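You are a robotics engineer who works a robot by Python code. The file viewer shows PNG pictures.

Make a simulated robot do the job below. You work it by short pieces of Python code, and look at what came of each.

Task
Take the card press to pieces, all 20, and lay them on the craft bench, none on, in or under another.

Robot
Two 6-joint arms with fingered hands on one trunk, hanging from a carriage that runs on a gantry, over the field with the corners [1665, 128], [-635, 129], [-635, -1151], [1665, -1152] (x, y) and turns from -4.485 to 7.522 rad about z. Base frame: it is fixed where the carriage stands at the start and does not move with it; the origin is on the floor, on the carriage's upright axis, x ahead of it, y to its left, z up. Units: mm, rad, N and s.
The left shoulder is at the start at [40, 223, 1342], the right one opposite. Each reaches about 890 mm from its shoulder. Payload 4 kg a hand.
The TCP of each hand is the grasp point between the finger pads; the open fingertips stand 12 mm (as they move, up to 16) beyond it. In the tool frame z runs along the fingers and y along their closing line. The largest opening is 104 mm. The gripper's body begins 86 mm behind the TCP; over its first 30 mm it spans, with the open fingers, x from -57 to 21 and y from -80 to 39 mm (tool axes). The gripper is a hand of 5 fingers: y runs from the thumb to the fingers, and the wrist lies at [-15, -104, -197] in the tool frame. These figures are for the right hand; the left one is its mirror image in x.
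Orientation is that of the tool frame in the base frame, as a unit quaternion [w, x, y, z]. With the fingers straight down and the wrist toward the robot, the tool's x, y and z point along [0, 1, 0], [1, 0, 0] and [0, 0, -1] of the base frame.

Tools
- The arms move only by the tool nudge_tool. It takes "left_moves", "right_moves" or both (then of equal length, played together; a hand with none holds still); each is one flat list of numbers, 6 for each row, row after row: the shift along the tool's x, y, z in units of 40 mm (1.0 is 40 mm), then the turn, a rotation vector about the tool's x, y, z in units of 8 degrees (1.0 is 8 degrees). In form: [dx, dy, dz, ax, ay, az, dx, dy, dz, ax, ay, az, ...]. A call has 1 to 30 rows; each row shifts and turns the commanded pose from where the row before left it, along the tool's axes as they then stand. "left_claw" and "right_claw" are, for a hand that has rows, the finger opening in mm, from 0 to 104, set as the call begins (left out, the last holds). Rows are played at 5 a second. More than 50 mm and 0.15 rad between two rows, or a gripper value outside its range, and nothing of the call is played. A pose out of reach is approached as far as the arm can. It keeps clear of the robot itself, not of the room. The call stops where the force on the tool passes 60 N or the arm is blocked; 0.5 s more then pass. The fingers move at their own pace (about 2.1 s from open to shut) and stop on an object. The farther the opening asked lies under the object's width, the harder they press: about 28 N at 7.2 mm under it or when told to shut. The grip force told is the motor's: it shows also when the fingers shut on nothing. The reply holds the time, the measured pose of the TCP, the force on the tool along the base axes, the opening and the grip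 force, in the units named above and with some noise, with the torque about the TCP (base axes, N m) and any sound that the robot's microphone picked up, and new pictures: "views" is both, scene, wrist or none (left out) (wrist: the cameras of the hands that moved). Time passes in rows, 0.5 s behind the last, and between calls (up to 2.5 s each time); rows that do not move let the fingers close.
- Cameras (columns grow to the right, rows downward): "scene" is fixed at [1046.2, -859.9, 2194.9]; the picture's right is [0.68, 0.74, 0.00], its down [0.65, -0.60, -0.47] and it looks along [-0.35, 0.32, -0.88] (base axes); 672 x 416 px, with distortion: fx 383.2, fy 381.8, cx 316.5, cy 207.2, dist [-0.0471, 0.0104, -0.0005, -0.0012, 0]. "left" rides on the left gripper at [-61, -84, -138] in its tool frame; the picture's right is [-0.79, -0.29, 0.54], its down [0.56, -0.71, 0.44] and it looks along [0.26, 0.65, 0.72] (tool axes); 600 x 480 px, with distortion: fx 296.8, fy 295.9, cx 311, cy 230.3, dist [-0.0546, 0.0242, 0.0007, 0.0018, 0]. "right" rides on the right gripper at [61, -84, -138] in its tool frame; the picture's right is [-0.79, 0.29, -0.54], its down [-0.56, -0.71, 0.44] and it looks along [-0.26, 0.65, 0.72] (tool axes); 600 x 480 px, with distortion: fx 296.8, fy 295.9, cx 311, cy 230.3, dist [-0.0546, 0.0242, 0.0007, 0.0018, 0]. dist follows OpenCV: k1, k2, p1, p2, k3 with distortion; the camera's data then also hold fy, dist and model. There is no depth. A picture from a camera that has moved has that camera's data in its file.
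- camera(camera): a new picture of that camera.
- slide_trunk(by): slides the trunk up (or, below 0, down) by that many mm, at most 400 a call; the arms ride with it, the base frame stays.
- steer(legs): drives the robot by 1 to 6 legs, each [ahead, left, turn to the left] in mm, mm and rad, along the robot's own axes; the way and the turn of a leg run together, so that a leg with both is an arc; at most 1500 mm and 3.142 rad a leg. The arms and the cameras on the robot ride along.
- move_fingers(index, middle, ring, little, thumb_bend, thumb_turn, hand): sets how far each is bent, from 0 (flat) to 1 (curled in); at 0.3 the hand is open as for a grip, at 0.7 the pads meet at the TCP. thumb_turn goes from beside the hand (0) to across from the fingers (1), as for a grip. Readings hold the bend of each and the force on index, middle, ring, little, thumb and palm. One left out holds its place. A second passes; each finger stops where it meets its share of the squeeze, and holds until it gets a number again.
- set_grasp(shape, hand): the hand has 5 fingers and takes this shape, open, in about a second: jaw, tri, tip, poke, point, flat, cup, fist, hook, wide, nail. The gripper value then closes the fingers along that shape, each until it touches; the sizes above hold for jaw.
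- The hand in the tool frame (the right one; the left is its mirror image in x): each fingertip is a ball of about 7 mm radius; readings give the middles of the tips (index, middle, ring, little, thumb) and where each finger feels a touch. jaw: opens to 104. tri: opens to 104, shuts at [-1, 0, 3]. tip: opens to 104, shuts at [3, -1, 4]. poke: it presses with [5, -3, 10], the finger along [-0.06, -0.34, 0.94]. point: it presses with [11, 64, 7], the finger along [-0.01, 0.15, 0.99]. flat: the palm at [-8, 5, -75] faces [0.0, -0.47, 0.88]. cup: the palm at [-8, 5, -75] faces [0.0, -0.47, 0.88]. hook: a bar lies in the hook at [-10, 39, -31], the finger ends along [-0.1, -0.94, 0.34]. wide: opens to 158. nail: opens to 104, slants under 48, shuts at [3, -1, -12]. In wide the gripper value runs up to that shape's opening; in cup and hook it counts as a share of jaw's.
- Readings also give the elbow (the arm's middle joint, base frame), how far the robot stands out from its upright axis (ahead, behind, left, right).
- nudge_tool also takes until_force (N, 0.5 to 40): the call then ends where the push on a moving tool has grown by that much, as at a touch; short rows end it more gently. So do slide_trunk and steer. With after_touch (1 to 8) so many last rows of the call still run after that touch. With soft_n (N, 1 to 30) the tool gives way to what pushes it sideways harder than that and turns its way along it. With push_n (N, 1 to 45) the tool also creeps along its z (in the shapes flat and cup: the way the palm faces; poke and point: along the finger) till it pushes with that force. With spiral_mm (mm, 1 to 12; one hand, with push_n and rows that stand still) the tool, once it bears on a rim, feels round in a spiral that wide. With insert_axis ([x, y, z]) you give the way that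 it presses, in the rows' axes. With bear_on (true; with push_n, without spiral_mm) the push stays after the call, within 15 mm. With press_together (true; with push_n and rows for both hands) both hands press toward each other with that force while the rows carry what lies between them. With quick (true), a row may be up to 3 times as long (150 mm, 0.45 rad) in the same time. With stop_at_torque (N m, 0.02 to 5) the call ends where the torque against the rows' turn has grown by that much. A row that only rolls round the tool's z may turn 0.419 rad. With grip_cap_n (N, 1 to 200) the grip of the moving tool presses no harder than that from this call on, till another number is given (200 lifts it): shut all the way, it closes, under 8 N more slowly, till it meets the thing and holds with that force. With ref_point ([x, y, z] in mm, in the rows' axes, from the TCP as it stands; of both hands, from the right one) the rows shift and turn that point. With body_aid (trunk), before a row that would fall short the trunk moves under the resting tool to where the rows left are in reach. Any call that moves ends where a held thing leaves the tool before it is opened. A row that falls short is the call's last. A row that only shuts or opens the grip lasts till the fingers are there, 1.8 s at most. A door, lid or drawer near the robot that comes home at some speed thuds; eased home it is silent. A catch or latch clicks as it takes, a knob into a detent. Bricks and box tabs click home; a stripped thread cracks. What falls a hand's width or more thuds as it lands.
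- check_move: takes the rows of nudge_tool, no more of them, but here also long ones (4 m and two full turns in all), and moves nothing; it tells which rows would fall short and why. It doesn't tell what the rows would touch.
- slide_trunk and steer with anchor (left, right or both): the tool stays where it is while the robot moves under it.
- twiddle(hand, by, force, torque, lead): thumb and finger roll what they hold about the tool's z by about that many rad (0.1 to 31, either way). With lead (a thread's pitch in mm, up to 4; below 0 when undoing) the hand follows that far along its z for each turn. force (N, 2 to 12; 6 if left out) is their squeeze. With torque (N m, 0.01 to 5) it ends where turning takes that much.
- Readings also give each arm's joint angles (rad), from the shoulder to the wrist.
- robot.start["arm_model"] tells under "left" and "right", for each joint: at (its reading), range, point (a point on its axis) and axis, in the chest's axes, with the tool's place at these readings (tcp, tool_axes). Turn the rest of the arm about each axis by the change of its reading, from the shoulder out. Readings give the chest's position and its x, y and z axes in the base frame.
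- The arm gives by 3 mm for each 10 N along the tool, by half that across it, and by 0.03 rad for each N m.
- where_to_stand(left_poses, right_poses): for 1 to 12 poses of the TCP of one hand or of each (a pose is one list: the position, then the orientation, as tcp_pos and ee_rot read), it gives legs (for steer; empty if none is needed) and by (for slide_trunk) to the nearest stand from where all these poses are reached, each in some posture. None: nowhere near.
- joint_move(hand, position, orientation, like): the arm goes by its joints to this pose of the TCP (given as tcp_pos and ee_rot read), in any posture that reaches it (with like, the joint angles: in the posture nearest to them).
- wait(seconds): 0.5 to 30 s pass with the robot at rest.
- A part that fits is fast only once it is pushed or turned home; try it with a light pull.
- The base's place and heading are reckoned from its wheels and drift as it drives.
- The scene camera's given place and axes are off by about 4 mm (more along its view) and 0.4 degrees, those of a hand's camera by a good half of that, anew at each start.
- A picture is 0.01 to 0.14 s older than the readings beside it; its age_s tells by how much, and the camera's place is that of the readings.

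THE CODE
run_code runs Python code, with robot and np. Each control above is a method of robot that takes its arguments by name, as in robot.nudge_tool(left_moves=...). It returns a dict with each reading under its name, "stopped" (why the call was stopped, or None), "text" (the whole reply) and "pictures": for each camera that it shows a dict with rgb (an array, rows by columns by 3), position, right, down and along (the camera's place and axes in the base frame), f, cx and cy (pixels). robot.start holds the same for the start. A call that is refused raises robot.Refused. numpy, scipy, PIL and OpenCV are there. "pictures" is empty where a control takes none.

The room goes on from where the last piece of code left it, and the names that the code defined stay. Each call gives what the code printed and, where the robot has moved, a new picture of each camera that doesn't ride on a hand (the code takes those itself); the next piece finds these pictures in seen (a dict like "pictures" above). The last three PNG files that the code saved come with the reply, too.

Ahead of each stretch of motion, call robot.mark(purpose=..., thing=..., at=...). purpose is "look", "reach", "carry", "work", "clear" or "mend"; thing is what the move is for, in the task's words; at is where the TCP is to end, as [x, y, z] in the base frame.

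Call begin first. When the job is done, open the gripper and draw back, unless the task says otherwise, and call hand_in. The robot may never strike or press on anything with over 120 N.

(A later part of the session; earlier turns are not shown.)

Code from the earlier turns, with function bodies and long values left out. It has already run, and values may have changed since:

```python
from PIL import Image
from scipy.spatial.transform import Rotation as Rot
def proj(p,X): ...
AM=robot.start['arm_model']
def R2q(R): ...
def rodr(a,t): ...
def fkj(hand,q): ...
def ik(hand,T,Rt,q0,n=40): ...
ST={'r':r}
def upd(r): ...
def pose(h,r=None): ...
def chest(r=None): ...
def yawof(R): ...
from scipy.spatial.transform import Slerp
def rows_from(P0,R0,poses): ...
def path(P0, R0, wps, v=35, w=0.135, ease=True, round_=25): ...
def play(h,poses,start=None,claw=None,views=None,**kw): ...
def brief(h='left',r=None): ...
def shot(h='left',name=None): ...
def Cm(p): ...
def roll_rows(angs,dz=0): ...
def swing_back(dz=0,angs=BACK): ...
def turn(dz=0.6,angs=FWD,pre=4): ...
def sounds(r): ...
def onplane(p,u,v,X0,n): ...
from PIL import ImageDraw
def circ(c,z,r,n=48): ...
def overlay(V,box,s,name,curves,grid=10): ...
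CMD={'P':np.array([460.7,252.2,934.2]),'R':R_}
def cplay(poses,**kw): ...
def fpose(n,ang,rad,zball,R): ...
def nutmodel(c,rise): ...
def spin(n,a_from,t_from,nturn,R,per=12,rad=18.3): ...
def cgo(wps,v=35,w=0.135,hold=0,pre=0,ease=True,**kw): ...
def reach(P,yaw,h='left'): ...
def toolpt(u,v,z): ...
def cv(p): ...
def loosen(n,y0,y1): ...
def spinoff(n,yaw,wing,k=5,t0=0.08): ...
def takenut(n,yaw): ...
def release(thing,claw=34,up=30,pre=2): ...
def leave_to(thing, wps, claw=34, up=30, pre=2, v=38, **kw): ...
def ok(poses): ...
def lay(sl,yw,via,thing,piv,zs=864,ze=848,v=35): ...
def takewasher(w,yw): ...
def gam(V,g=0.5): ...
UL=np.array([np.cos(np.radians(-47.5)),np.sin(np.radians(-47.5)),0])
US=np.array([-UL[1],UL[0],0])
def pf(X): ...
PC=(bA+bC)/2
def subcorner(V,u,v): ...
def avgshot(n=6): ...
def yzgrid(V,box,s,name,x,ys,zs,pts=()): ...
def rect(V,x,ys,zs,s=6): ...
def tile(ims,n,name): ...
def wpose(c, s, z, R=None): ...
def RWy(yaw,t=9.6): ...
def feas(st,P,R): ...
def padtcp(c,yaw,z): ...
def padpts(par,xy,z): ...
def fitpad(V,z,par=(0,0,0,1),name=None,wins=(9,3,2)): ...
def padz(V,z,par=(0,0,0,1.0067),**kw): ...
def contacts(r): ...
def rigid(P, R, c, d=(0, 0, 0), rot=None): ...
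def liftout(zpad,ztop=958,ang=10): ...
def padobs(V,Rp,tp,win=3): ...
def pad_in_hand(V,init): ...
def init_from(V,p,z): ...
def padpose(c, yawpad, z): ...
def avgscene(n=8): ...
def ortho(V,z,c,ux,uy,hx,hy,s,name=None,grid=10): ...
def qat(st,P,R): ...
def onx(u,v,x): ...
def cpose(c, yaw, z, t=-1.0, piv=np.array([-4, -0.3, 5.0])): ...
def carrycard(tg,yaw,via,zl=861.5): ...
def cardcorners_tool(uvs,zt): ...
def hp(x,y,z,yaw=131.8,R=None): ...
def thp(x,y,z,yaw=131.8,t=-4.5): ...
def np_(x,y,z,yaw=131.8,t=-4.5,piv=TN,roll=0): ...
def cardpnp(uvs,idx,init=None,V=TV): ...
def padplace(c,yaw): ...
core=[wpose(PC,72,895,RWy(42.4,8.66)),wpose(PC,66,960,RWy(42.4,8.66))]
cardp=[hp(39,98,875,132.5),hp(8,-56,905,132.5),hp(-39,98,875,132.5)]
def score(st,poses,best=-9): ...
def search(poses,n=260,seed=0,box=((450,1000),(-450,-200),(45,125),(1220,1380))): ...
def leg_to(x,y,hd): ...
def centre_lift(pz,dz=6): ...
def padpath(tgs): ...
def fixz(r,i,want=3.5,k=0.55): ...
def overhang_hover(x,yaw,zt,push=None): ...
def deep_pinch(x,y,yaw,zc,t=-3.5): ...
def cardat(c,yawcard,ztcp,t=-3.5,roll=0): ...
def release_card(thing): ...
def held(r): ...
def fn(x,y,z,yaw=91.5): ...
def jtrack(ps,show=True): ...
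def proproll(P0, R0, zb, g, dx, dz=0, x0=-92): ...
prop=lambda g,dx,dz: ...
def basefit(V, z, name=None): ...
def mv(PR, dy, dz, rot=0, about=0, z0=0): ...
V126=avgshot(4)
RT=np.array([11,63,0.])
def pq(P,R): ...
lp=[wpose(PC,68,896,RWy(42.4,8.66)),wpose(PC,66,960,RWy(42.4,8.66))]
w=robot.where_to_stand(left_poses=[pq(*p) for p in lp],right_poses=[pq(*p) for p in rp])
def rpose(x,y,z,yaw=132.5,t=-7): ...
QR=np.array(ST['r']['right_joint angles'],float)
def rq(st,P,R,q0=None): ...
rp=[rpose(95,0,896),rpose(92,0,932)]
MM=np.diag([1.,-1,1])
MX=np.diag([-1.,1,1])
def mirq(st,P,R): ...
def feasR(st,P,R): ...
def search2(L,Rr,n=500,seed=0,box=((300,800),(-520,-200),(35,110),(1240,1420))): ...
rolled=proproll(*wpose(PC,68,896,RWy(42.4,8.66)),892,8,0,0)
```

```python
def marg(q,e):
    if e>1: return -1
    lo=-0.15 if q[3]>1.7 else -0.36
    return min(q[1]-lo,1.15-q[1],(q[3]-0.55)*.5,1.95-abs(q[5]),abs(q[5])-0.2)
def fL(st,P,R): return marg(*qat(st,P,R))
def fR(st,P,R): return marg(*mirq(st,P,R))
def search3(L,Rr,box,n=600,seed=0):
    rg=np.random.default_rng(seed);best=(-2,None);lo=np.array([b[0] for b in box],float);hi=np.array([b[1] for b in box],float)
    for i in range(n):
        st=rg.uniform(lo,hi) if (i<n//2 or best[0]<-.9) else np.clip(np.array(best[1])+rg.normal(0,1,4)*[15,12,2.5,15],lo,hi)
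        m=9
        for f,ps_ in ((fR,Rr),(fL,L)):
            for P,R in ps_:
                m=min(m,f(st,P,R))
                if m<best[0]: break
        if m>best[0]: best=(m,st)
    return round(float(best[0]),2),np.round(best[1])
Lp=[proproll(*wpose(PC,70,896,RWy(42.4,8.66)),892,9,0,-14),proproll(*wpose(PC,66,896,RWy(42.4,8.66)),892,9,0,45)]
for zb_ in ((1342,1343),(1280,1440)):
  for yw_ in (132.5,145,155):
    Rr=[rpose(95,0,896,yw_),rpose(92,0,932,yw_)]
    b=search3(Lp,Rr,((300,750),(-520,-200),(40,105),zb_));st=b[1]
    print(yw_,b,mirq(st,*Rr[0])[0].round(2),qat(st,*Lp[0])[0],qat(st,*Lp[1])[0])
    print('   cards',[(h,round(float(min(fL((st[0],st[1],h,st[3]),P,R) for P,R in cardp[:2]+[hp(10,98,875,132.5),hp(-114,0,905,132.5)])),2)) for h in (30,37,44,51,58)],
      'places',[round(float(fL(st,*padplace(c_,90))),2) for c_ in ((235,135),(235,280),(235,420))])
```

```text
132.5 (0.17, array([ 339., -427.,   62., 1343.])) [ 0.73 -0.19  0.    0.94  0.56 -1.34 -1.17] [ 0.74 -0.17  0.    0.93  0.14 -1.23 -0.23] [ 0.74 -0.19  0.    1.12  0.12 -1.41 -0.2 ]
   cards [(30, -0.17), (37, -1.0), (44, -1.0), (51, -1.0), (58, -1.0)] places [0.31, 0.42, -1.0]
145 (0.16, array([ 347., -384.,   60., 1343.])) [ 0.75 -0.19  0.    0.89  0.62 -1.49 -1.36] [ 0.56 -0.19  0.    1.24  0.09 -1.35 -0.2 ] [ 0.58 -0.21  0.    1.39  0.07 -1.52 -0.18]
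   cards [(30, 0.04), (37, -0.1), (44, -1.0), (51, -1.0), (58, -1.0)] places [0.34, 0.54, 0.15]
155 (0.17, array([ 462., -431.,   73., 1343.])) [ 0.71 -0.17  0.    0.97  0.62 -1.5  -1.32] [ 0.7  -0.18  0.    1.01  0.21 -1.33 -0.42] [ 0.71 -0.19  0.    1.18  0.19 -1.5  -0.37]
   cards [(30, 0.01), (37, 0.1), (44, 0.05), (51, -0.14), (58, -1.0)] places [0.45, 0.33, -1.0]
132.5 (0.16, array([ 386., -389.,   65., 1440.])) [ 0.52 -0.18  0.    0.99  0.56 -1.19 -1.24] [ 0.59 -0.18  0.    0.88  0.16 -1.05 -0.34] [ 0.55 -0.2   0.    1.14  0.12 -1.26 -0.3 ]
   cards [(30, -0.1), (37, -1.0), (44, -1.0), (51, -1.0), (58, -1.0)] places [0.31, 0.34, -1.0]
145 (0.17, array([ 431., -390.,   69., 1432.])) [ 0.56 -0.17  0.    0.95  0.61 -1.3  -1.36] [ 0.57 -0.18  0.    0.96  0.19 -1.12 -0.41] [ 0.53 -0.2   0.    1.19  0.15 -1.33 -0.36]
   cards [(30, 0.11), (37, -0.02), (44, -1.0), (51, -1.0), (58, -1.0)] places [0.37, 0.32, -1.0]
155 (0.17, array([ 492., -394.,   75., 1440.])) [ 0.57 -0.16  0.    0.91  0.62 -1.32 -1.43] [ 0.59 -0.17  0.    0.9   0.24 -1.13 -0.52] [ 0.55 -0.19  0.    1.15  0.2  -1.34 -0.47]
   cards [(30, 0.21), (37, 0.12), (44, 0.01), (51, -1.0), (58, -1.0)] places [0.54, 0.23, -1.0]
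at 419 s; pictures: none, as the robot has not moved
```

```python
RW=RWy(42.4,8.66)
hov=wpose(PC+1.0*UL,75,922,RW)
T2=(462,-425,72.5)
print([round(float(fL((1097+(T2[0]-1097)*u,-348+(T2[1]+348)*u+11*4*u*(1-u),80.7+(T2[2]-80.7)*u,1343),*hov)),2) for u in np.linspace(0,1,8)])
robot.mark(purpose='mend',thing='third pad',at=[float(v) for v in hov[0]])
r=cgo([hov],v=20,grip_cap_n=200)
r=upd(robot.move_fingers(thumb_bend=.30,hand='left'))
lg=leg_to(*T2);print(lg)
r=upd(robot.steer(legs=[lg],anchor='left'));brief();print(r['robot x, y, heading'],r['chest position'],r['left_joint angles'],CMD['P'],r['right_tcp_pos'])
V127=avgshot(6);Image.fromarray(V127['rgb']).resize((1200,960),Image.BICUBIC).save('l.png');ortho(V127,896,PC,UL,US,125,95,4.5,'o2.png')
```

```text
[0.22, 0.3, 0.43, 0.45, 0.37, 0.37, 0.23, 0.1]
[-222.12746971615616, 600.4904837324002, -0.1426362923041109]
t 433.9 P [557.1 212.9 918.8] yaw 42.3 z [-0.11 -0.11 -0.99] w 129.9 grip 0.2 F [0.0, -0.1, 0.8] T [0.01, -0.01, 0.03] ff [0.1, 0.0, 0.0, 0.0, 0.1, 0.0]
[466.9, -426.1, 1.263] [466.0, -429.1, 1342.4] [0.663, -0.255, 0.0, 1.134, -0.002, -1.356, -0.414] [549.82 212.78 918.79] [980.8, -80.2, 1088.1]
at 434 s; pictures: scene, l.png, o2.png
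```

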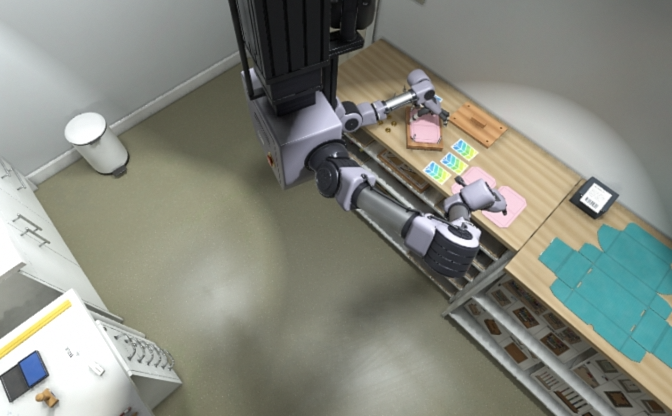

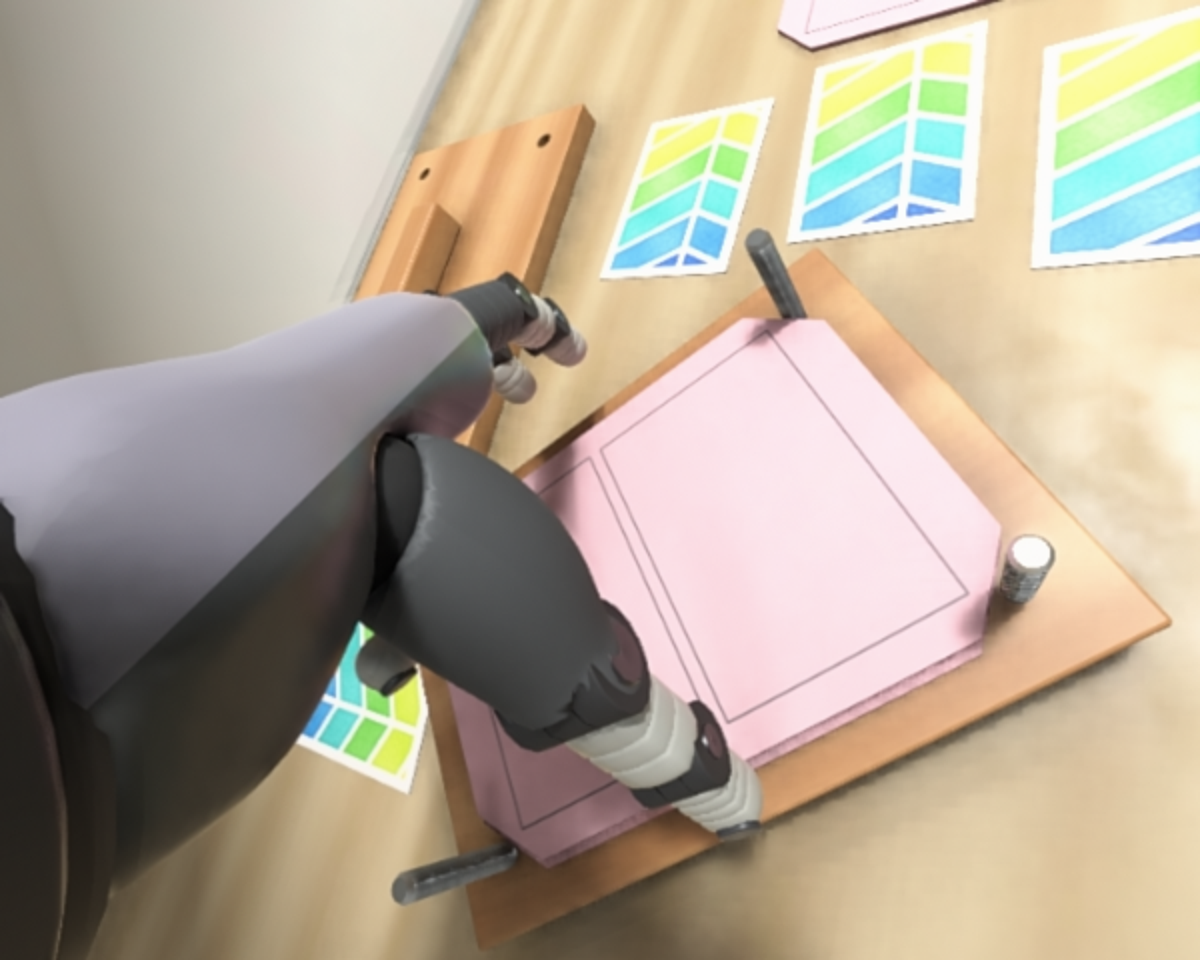

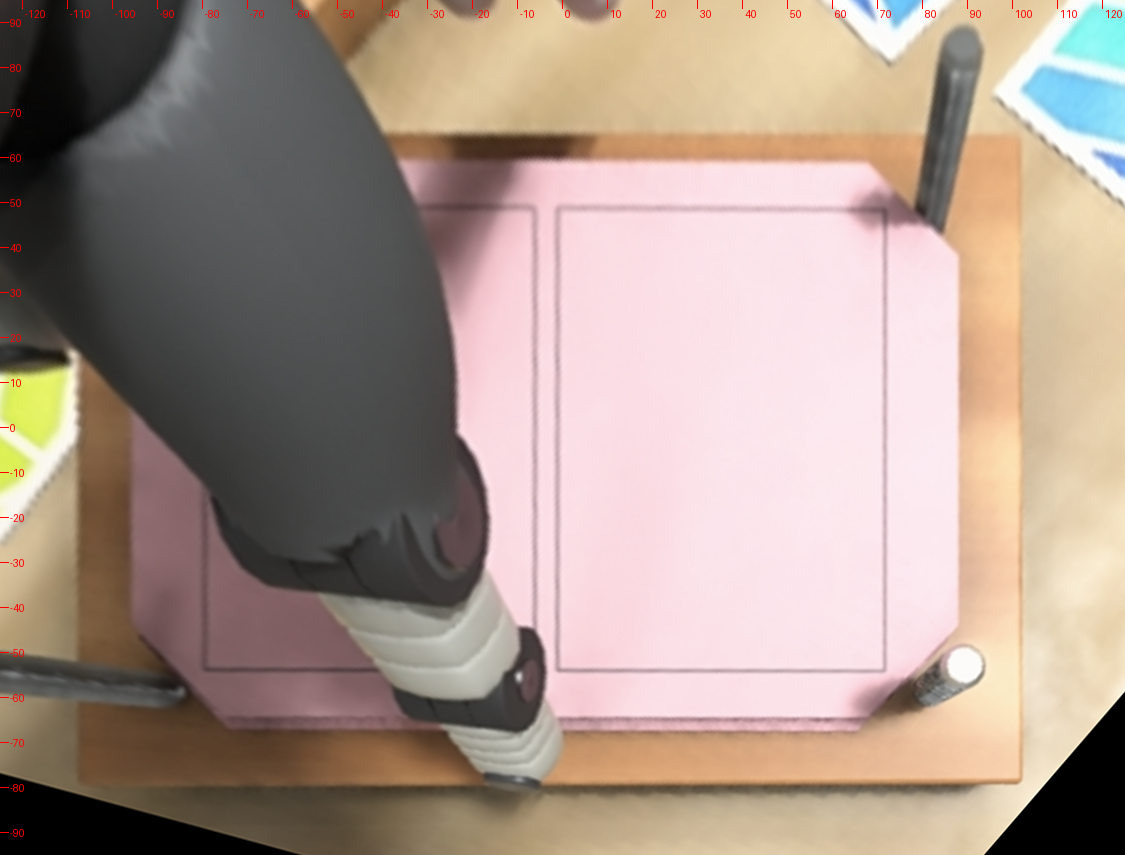

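```python
import inspect
S=shot('scene','s.png')
V=avgshot(4);Image.fromarray(V['rgb']).resize((1200,960),Image.BICUBIC).save('l.png')
ortho(V,896,PC,UL,US,125,95,4,'o.png')
print(padz(V,896,(-4,-2.7,0,1.0067)),basefit(V,888))
```

```text
(array([-4.27, -2.4 , -0.07]), np.float64(895.2843187196966), 95, 0.19) {'right': 104.08080099337711, 'top': 71.6792362414214, 'bot': -78.96477149964574}
at 434 s; pictures: s.png, l.png, o.png
```

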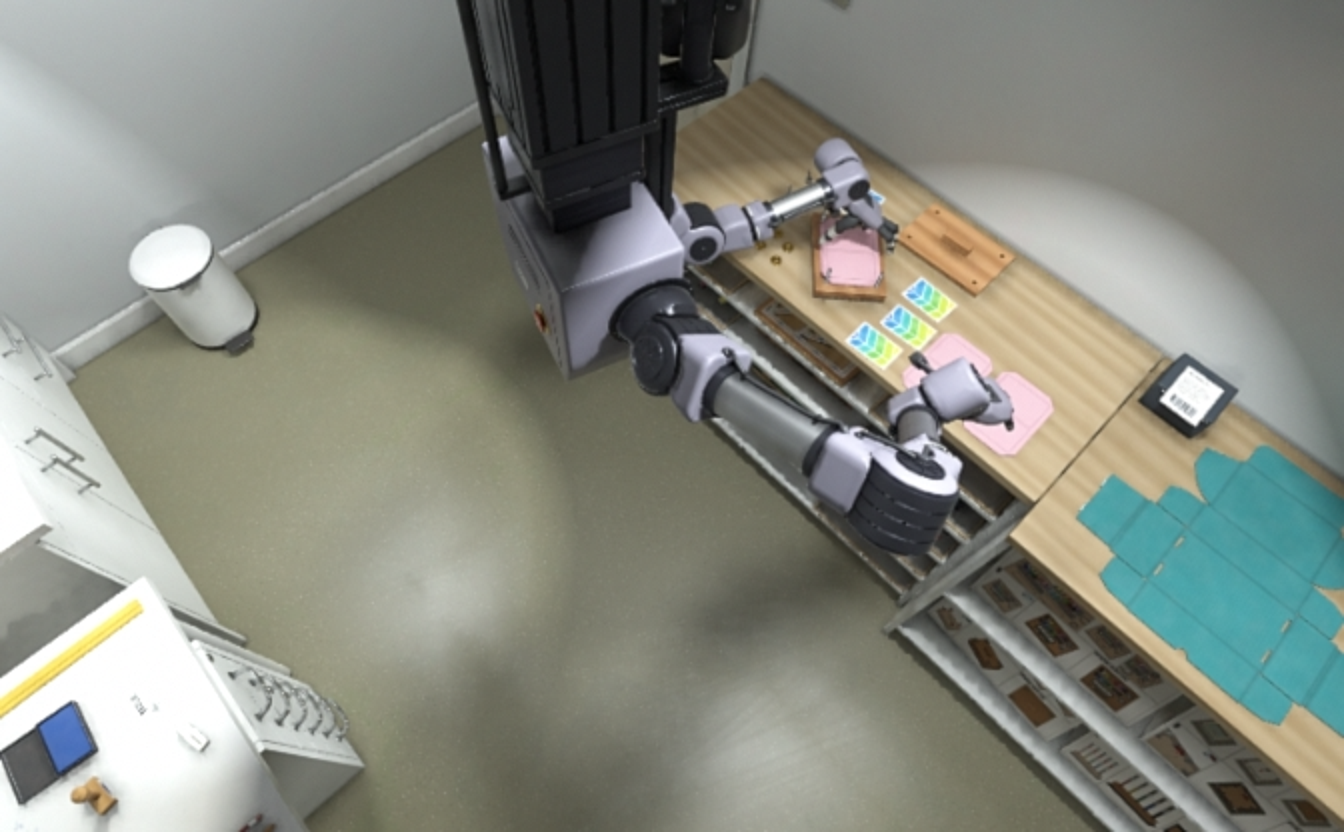

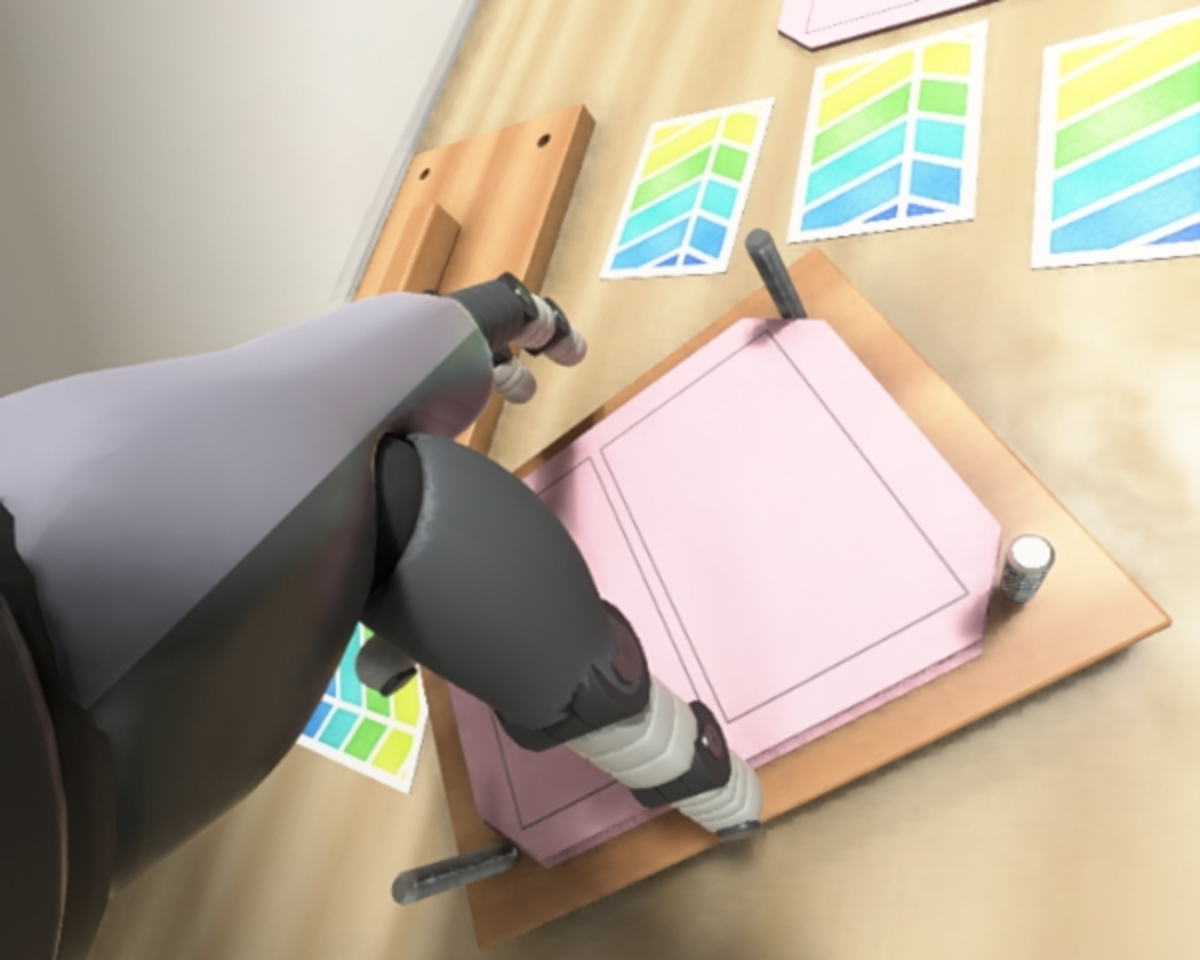

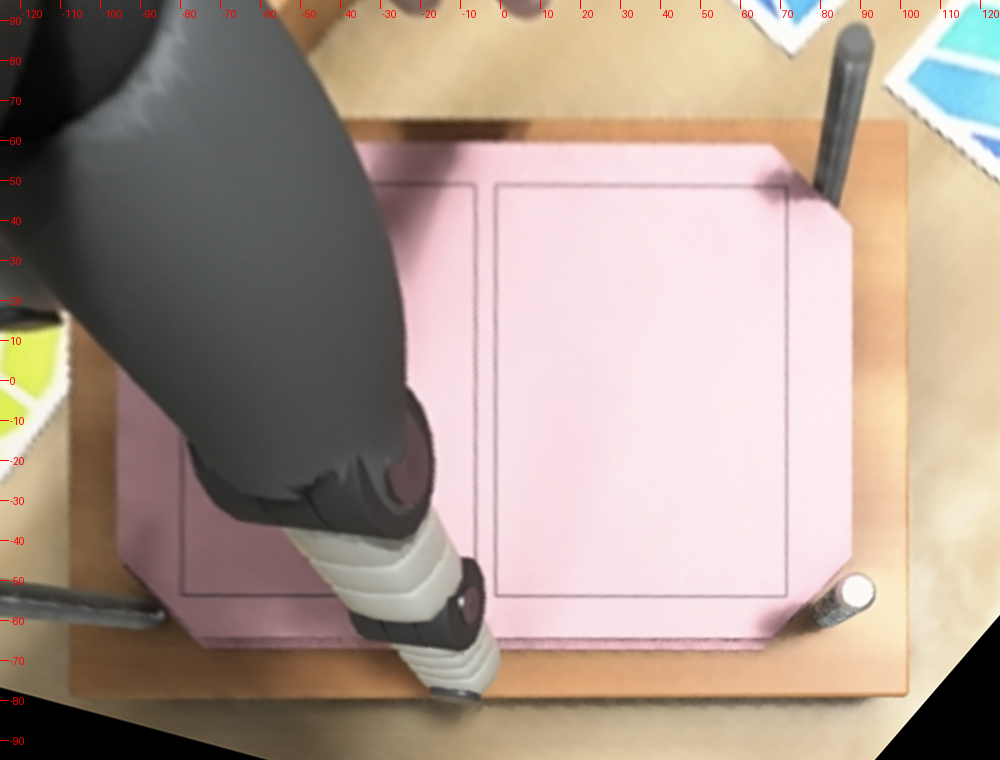

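```python
CMD['P']=CMD['P']+4.9*UL+3.65*US
print(CMD['P'],pose('left')[0])
V=avgshot(4);pz=padz(V,895.3,(0.6,1.2,0,1.0067));print(pz,basefit(V,888))
st=(466.0,-429.1,72.4,1342.4)
for yaw in (132.5,140,145,150,155,160):
    for z in (897,935,975):
        P,R=rpose(95,0,z,yaw,-7);q,e=mirq(st,P,R);print(yaw,z,q.round(2),round(e,1),round(marg(q,e),2))
print(robot.start['arm_model']['right']);print(robot.start['arm_model']['left'])
```

```text
[555.82 211.63 918.79] [557.1 212.9 918.8]
(array([ 0.64,  1.22, -0.07]), np.float64(895.2910113155326), 96, 0.2) {'right': 107.9978371301153, 'top': 75.44593853803842, 'bot': -75.42886462262041}
132.5 897 [ 0.45 -0.28  0.    1.38  0.37 -1.39 -0.97] 0.0 0.08
132.5 935 [ 0.46 -0.3   0.    1.47  0.35 -1.49 -0.92] 0.0 0.06
132.5 975 [ 0.5  -0.32  0.    1.55  0.33 -1.58 -0.88] 0.0 0.04
140 897 [ 0.52 -0.24  0.    1.28  0.46 -1.44 -1.07] 0.0 0.12
140 935 [ 0.53 -0.26  0.    1.37  0.45 -1.53 -1.02] 0.0 0.1
140 975 [ 0.56 -0.27  0.    1.46  0.43 -1.63 -0.96] 0.0 0.09
145 897 [ 0.58 -0.22  0.    1.19  0.52 -1.46 -1.15] 0.0 0.14
145 935 [ 0.59 -0.23  0.    1.3   0.5  -1.56 -1.09] 0.0 0.13
145 975 [ 0.61 -0.25  0.    1.38  0.49 -1.65 -1.03] 0.0 0.11
150 897 [ 0.64 -0.2   0.    1.1   0.56 -1.49 -1.23] 0.0 0.16
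150 935 [ 0.64 -0.21  0.    1.21  0.55 -1.58 -1.16] 0.0 0.15
150 975 [ 0.66 -0.23  0.    1.3   0.54 -1.67 -1.1 ] 0.0 0.13
155 897 [ 0.71 -0.19  0.    0.98  0.6  -1.5  -1.31] 0.0 0.17
155 935 [ 0.7  -0.2   0.    1.11  0.59 -1.6  -1.24] 0.0 0.16
155 975 [ 0.72 -0.21  0.    1.21  0.59 -1.69 -1.17] 0.0 0.15
160 897 [ 0.79 -0.18  0.    0.83  0.63 -1.5  -1.41] 0.0 0.14
160 935 [ 0.77 -0.19  0.    0.98  0.62 -1.61 -1.33] 0.0 0.17
160 975 [ 0.78 -0.2   0.    1.1   0.62 -1.71 -1.25] 0.0 0.16
{'at': [-0.56566, 1.99125, 0.0, 2.19789, 0.63844, -0.56915, 1.45752], 'range': [[-1.15192, 2.96706], [-0.40143, 2.56563], [0.0, 0.0], [0.03491, 2.51327], [-2.86234, 2.86234], [-2.00713, 2.00713], [-3.00197, 3.00197]], 'point': [[40.0, -152.3, 0.0], [40.0, -223.0, 0.0], [62.6, -317.2, 35.6], [140.8, -537.2, 102.4], [216.1, -506.6, 38.4], [382.4, -401.1, -57.8], [415.4, -401.1, -101.7]], 'axis': [[0.0, -1.0, 0.0], [-0.8443, 0.0, 0.5359], [0.0, 0.0, 0.0], [0.4892, 0.4081, 0.7708], [0.5553, 0.5357, -0.6361], [0.7937, -0.1128, 0.5978], [0.6017, 0.0003, -0.7988]], 'slides': [False, False, False, False, False, False, False], 'tcp': [486.8, -386.1, -255.0], 'tool_axes': [[-0.0004, 1.0, 0.0001], [1.0, 0.0004, -0.0002], [-0.0002, 0.0001, -1.0]]}
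{'at': [0.85696, 0.48398, 0.0, 1.70885, 0.50213, -1.90363, 0.06789], 'range': [[-1.15192, 2.96706], [-0.40143, 2.56563], [0.0, 0.0], [0.03491, 2.51327], [-2.86234, 2.86234], [-2.00713, 2.00713], [-3.00197, 3.00197]], 'point': [[40.0, 152.4, 0.0], [40.0, 223.0, 0.0], [109.1, 271.0, -59.8], [290.1, 383.1, -176.5], [367.9, 390.7, -108.9], [488.1, 439.7, 67.7], [521.2, 439.7, 23.7]], 'axis': [[0.0, -1.0, 0.0], [0.6547, 0.0, 0.7559], [0.0, 0.0, 0.0], [0.3517, -0.8852, -0.3046], [-0.5564, 0.064, -0.8284], [-0.0541, -0.9977, -0.0408], [-0.6019, 0.0, 0.7986]], 'slides': [False, False, False, False, False, False, False], 'tcp': [592.6, 424.7, -129.6], 'tool_axes': [[-0.0001, 1.0, 0.0], [1.0, 0.0001, 0.0001], [0.0001, 0.0, -1.0]]}
at 434 s; pictures: none, as the robot has not moved
```

```python
c,C=chest()
qR0=np.array(ST['r']['right_joint angles'],float)
Ph,Rh=rpose(135,10,985,152,-7)
best=None
for s4 in (1,-1):
  for s6 in (1,-1):
    q,e=ik('right',C.T@(Ph-c),C.T@Rh,[0.7,-0.2,0,1.2,s4*.58,-1.6,s6*-1.2],60);print(s4,s6,q.round(2),round(e,2))
    if e<1 and (best is None or np.abs(q-qR0).sum()<np.abs(best-qR0).sum()):best=q
for u in np.linspace(0,1,11):
    q=qR0+(best-qR0)*u;T,R,J,Pj=fkj('right',q)
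    print(round(u,1),(c+C@T).round(),pf(c+C@T).round(),(C@R[:,2]).round(2),'elbow',(c+C@Pj[2]).round(),'wrist',(c+C@Pj[4]).round())
Ps,Rs=pose('right')
print(robot.check_move(right_moves=rows_from(Ps,Rs,[(Ph,Rh)]))['text'])
qL=np.array(ST['r']['left_joint angles'],float);print([(c+C@p).round() for p in fkj('left',qL)[3]])
```

```text
1 1 [ 0.65 -0.14  0.    1.39  0.64 -1.76 -1.1 ] 0.0
1 -1 [ 0.65 -0.14  0.    1.39  0.64 -1.76 -1.1 ] 0.0
-1 1 [ 0.65 -0.14  0.    1.39  0.64 -1.76 -1.1 ] 0.0
-1 -1 [ 0.65 -0.14  0.    1.39  0.64 -1.76 -1.1 ] 0.0
0.0 [ 981.  -81. 1089.] [ 507.  107. 1089.] [-0. -0. -1.] elbow [1021. -458. 1445.] wrist [ 964. -185. 1286.]
0.1 [1056.  -87. 1106.] [ 561.  159. 1106.] [ 0.13  0.06 -0.99] elbow [1029. -505. 1393.] wrist [1008. -202. 1291.]
0.2 [1114. -105. 1103.] [ 614.  190. 1103.] [ 0.22  0.06 -0.97] elbow [1027. -535. 1330.] wrist [1045. -219. 1282.]
0.3 [1150. -124. 1080.] [ 653.  203. 1080.] [ 0.25  0.02 -0.97] elbow [1015. -545. 1263.] wrist [1072. -229. 1261.]
0.4 [1160. -133. 1040.] [ 666.  204. 1040.] [ 0.23 -0.03 -0.97] elbow [ 994. -534. 1196.] wrist [1086. -229. 1228.]
0.5 [1141. -125.  993.] [648. 195. 993.] [ 0.18 -0.08 -0.98] elbow [ 965. -503. 1137.] wrist [1086. -212. 1191.]
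0.6 [1096.  -97.  949.] [596. 181. 949.] [ 0.11 -0.12 -0.99] elbow [ 927. -457. 1090.] wrist [1071. -178. 1156.]
0.7 [1026.  -50.  920.] [515. 161. 920.] [ 0.05 -0.13 -0.99] elbow [ 882. -399. 1061.] wrist [1038. -128. 1130.]
0.8 [937.   6. 914.] [413. 134. 914.] [-0.   -0.1  -0.99] elbow [ 831. -337. 1051.] wrist [ 988.  -66. 1119.]
0.9 [833.  63. 933.] [301.  95. 933.] [-0.05 -0.04 -1.  ] elbow [ 774. -277. 1061.] wrist [ 921.   -0. 1128.]
1.0 [718. 108. 977.] [190.  41. 977.] [-0.11  0.06 -0.99] elbow [ 714. -225. 1088.] wrist [ 838.   61. 1160.]
right hand would fall short: row 1 (row 1: the arm can't take that pose from this posture; short by 261.0 mm and 1.065 rad; another posture of the arm reaches the last pose; with body_aid the robot looks for a place from which the rows are in reach)
right fingertips at the last pose, as now bent (base frame): [[662.0, 125.0, 982.0], [671.0, 144.0, 981.0], [682.0, 162.0, 985.0], [698.0, 181.0, 1002.0], [770.0, 80.0, 969.0]]
[array([ 333., -345., 1342.]), array([ 265., -324., 1342.]), array([ 417., -132., 1099.]), array([ 464.,  -40., 1093.]), array([ 492.,  174., 1130.]), array([ 511.,  192., 1082.])]
at 434 s; pictures: scene
```

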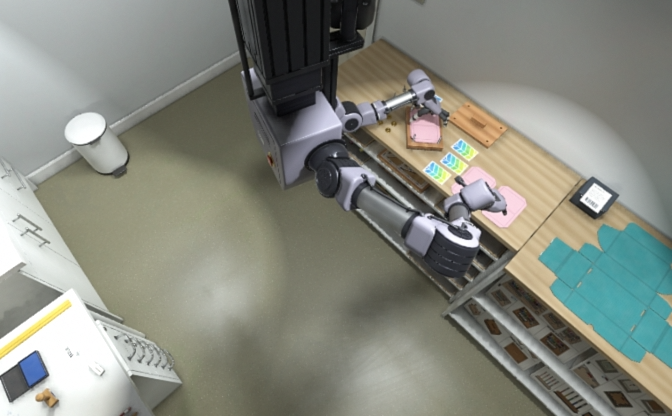

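```python
Ph,Rh=rpose(135,8,1000,152,-7)
robot.mark(purpose='reach',thing='third pad',at=[float(v) for v in rpose(97,0,899,152,-7)[0]])
r=upd(robot.set_grasp(shape='point',hand='right'));print(r['right_fingertips'],r['right_bend'])
r=upd(robot.joint_move(hand='right',position=[float(v) for v in Ph],orientation=[float(v) for v in R2q(Rh)],like=[float(v) for v in best]))
print(r['text']);print(Ph)
CR={'P':Ph.copy(),'R':Rh}
V=avgshot(3);Image.fromarray(V['rgb']).resize((1200,960),Image.BICUBIC).save('l.png')
W=shot('right','r.png')
```

```text
[[11.7, 65.4, -1.0], [-10.1, -7.8, -52.2], [-26.1, -10.1, -59.9], [-42.2, -11.8, -63.6], [19.3, 33.2, -27.1]] [0.26, 0.97, 0.98, 0.97, 0.96, 0.85]
time_s: 440.4
left_tcp_pos: [556.9, 212.9, 918.7]
left_ee_rot: [-0.028, 0.402, 0.912, -0.071]
left_ft_force: [0.3, 0.6, 0.0]
left_wrist_torque: [-0.01, -0.02, 0.0]
left_width: 129.9
left_finger_force: 0.1
left_shape: fingers
left_bend: [0.13, 0.14, 0.92, 0.92, 0.3, 0.96]
left_finger forces: [0.0, 0.0, 0.0, 0.0, 0.0, 0.1]
left_fingertips: [[-13.9, 83.7, -16.3], [9.9, 84.7, -15.8], [25.3, -17.1, -48.3], [40.7, -16.6, -54.1], [-3.8, -59.4, 2.5]]
left_joint angles: [0.663, -0.255, 0.0, 1.134, -0.003, -1.356, -0.414]
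left_elbow: [416.1, -134.4, 1100.1]
right_tcp_pos: [716.8, 106.7, 991.6]
right_ee_rot: [-0.031, -0.515, 0.855, 0.049]
right_ft_force: [0.5, -0.5, -0.1]
right_wrist_torque: [0.0, 0.04, 0.0]
right_width: 95.9
right_finger_force: 0.1
right_shape: point
right_bend: [0.29, 1.0, 1.0, 1.0, 0.99, 0.88]
right_finger forces: [0.0, 0.0, 0.0, 0.0, 0.1, 0.0]
right_fingertips: [[10.7, 62.4, -0.3], [-9.9, -6.7, -56.6], [-26.0, -10.1, -62.0], [-42.3, -11.5, -67.0], [16.7, 30.9, -27.4]]
right_joint angles: [0.656, -0.148, 0.0, 1.417, 0.634, -1.799, -1.075]
right_elbow: [713.3, -220.1, 1092.1]
trunk travel left (down, up): [-675.0, 125.0]
robot x, y, heading: [466.8, -426.1, 1.263]
stands out: [736.0, 94.0, 291.0, 286.0]
chest position: [466.0, -429.1, 1342.4]
chest axes: [[0.3005, 0.9538, 0.0], [-0.9538, 0.3005, 0.0], [0.0, 0.0, 1.0]]
[716.97 106.48 992.32]
at 440 s; pictures: scene, l.png, r.png
```

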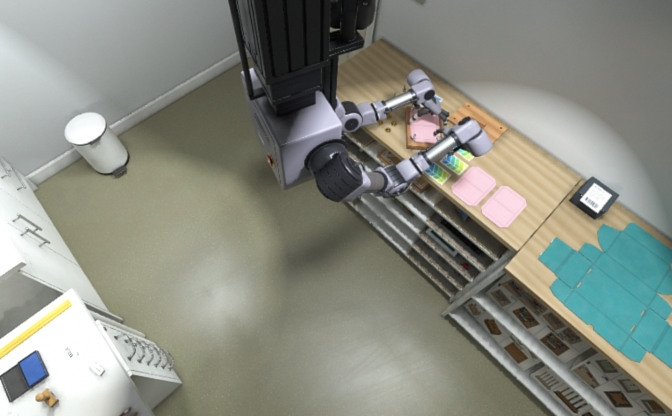

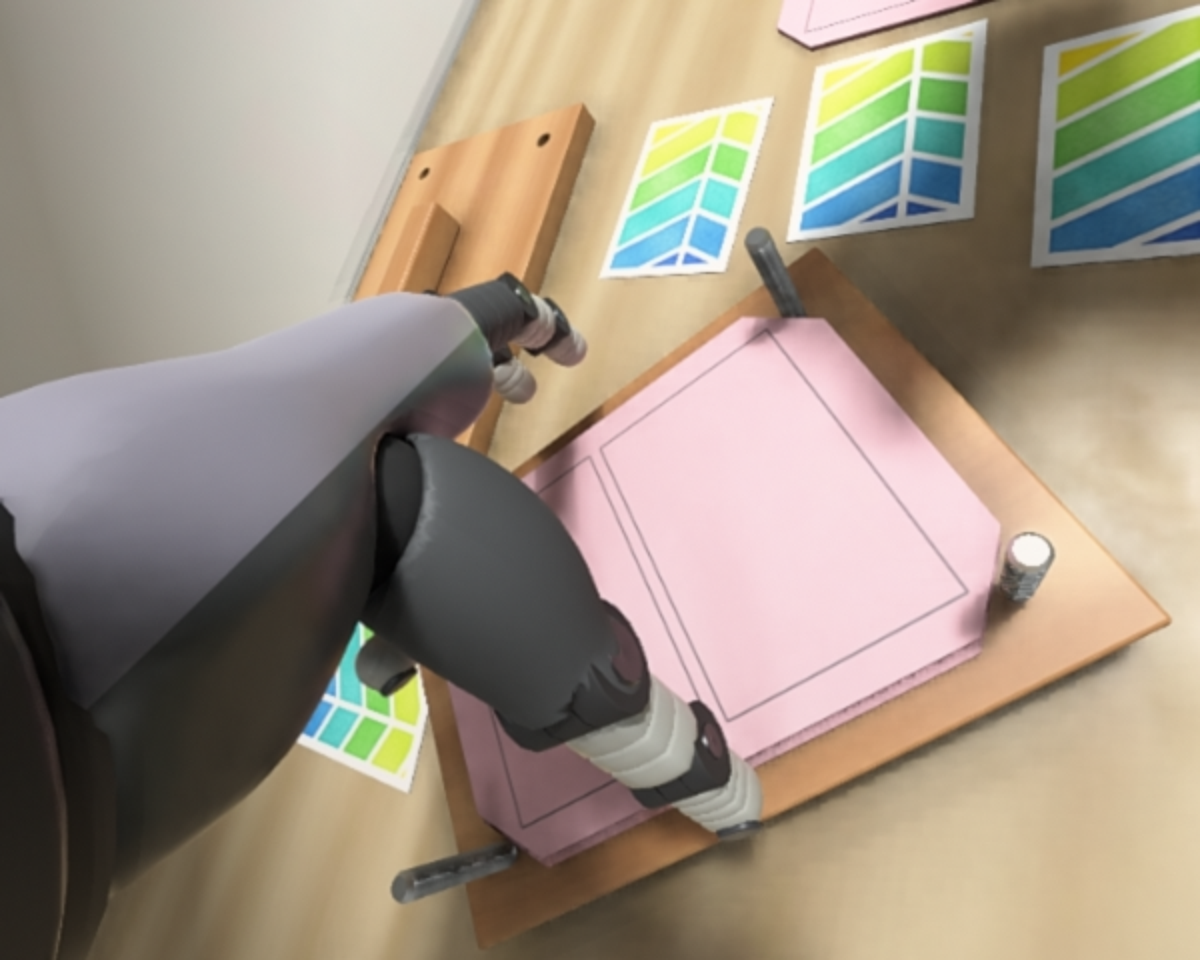

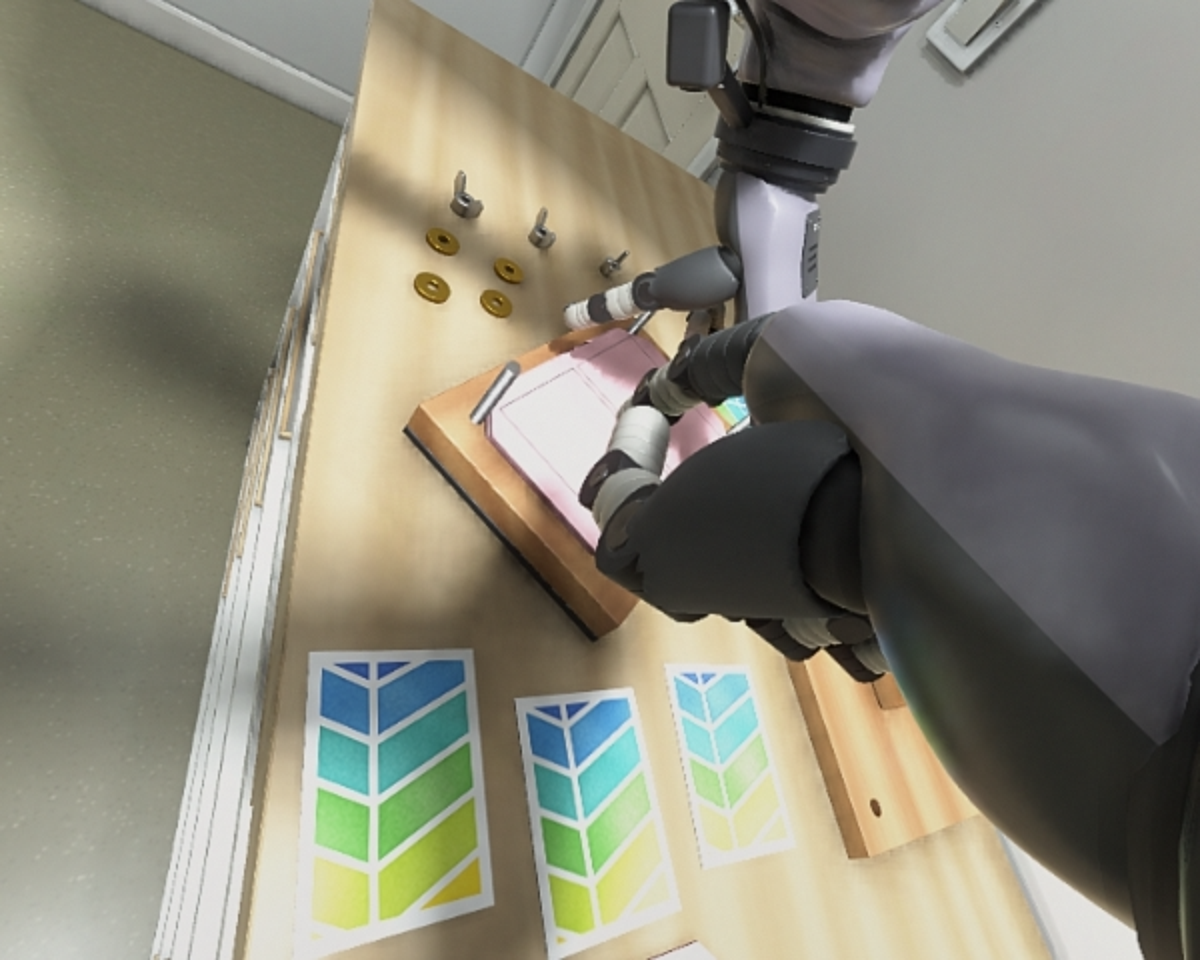

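```python
def rplay(poses,**kw):
    r=play('right',poses,(CR['P'],CR['R']),**kw)
    if r.get('stopped'): CR['P'],CR['R']=pose('right')
    else: CR['P'],CR['R']=np.array(poses[-1][0],float),poses[-1][1]
    return r
def both(pl,pr,**kw):
    n=max(len(pl),len(pr));pl=pl+[pl[-1]]*(n-len(pl));pr=pr+[pr[-1]]*(n-len(pr))
    r=upd(robot.nudge_tool(left_moves=rows_from(CMD['P'],CMD['R'],pl),right_moves=rows_from(CR['P'],CR['R'],pr),**kw))
    if r.get('stopped'): CMD['P'],CMD['R']=pose('left');CR['P'],CR['R']=pose('right')
    else: CMD['P'],CMD['R']=np.array(pl[-1][0],float),pl[-1][1];CR['P'],CR['R']=np.array(pr[-1][0],float),pr[-1][1]
    return r
def rinfo(r=None):
    r=r or ST['r'];P,R=pose('right',r);tip=np.array(r['right_fingertips'][0])
    t=(r.get('right_touch') or [None])[0]
    Q=np.stack([UL,US,[0,0,1]])
    print('t',r['time_s'],'tip cmd',pf(CR['P']+CR['R']@tip).round(1),'meas',pf(P+R@tip).round(1),'tool',tip,'f',r['right_finger forces'][0],'touch',None if t is None else (Q@CR['R']@(np.array(t)-tip)).round(1),'F',(Q@np.array(r['right_ft_force'])).round(1),'bend',r['right_bend'][0])
RT=np.array([10.7,62.4,-0.3])
ps=path(CR['P'],CR['R'],[rpose(106,1,930,152,-7),rpose(102,0,903,152,-7)],30)+[rpose(102,0,z,152,-7) for z in (899,897,896)]
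print(robot.check_move(right_moves=rows_from(CR['P'],CR['R'],ps))['text'].split('\n')[0])
r=rplay(ps);rinfo()
V=avgshot(3);Image.fromarray(V['rgb']).resize((1200,960),Image.BICUBIC).save('l.png')
W=shot('right','r.png')
print(proj(V,np.array([CR['P']+CR['R']@RT]))*2)
```

```text
every row is in reach
t 442.1 tip cmd [102.   0. 896.] meas [104.3  -0.4 895. ] tool [10.7 62.4 -0.3] f 0.0 touch None F [-1.1  0.4 -0.4] bend 0.29
[[932.04 392.72]]
at 442 s; pictures: scene, l.png, r.png
```

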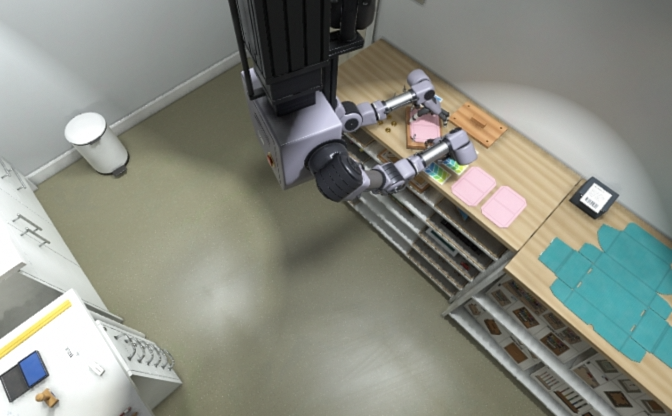

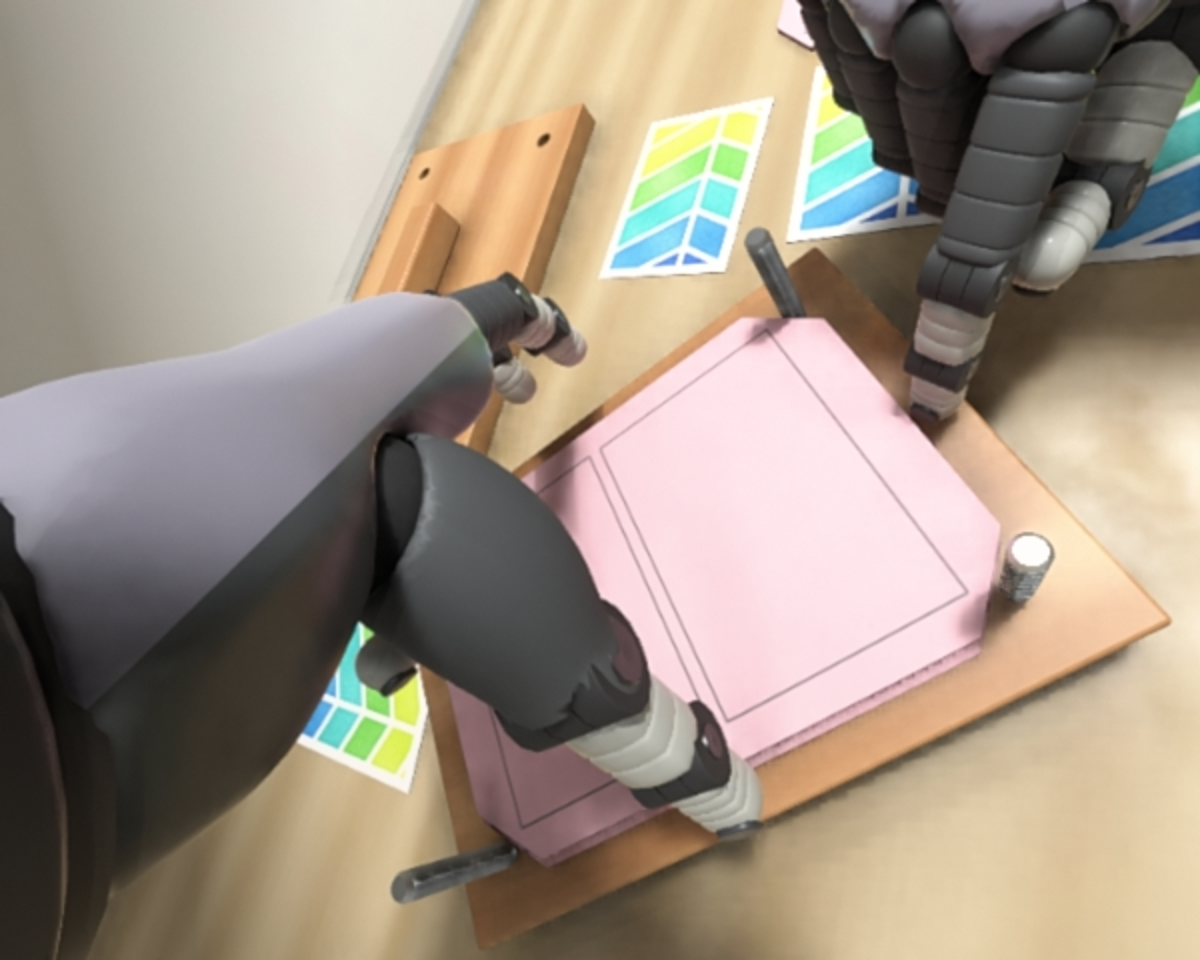

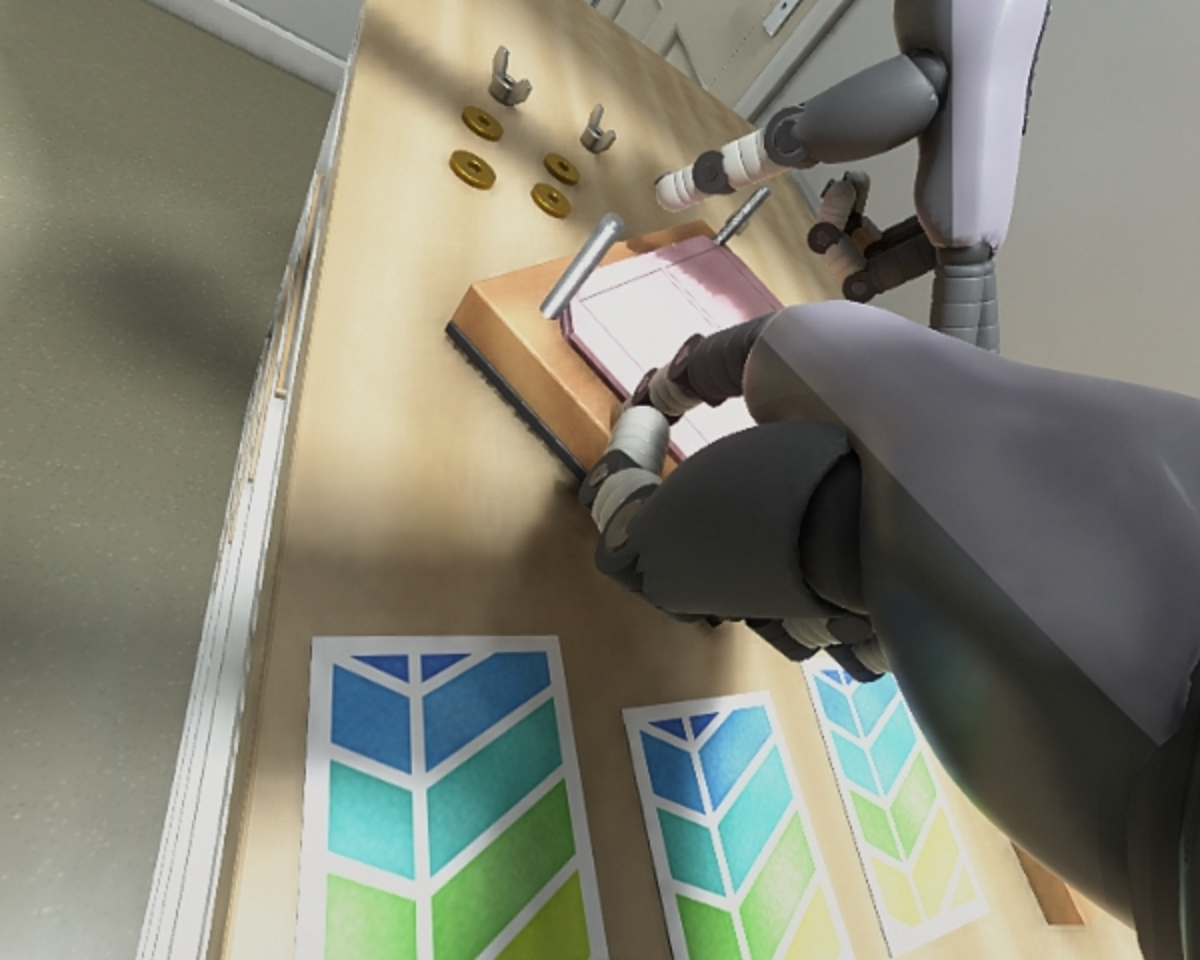

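```python
V=avgshot(8)
im=Image.fromarray(V['rgb']).crop((430,160,510,230)).resize((960,840),Image.BICUBIC);d=ImageDraw.Draw(im)
def dot(P,col):
    u,v=proj(V,np.array([P]))[0];x,y=(u+.5-430)*12,(v+.5-160)*12;d.ellipse([x-4,y-4,x+4,y+4],fill=col)
dot(CR['P']+CR['R']@RT,'red');dot(CR['P']+CR['R']@RT-[0,0,7.7],'blue')
for y in range(-20,21,5): dot(PC+92.6*UL+y*US+[0,0,895.3],'green');dot(PC+109*UL+y*US+[0,0,888.2],'yellow')
im.save('z.png')
r=upd(robot.camera(camera='right'));print(r.keys())
```

```text
dict_keys(['stopped', 'text', 'taken', 'pictures'])
at 442 s; pictures: z.png
```

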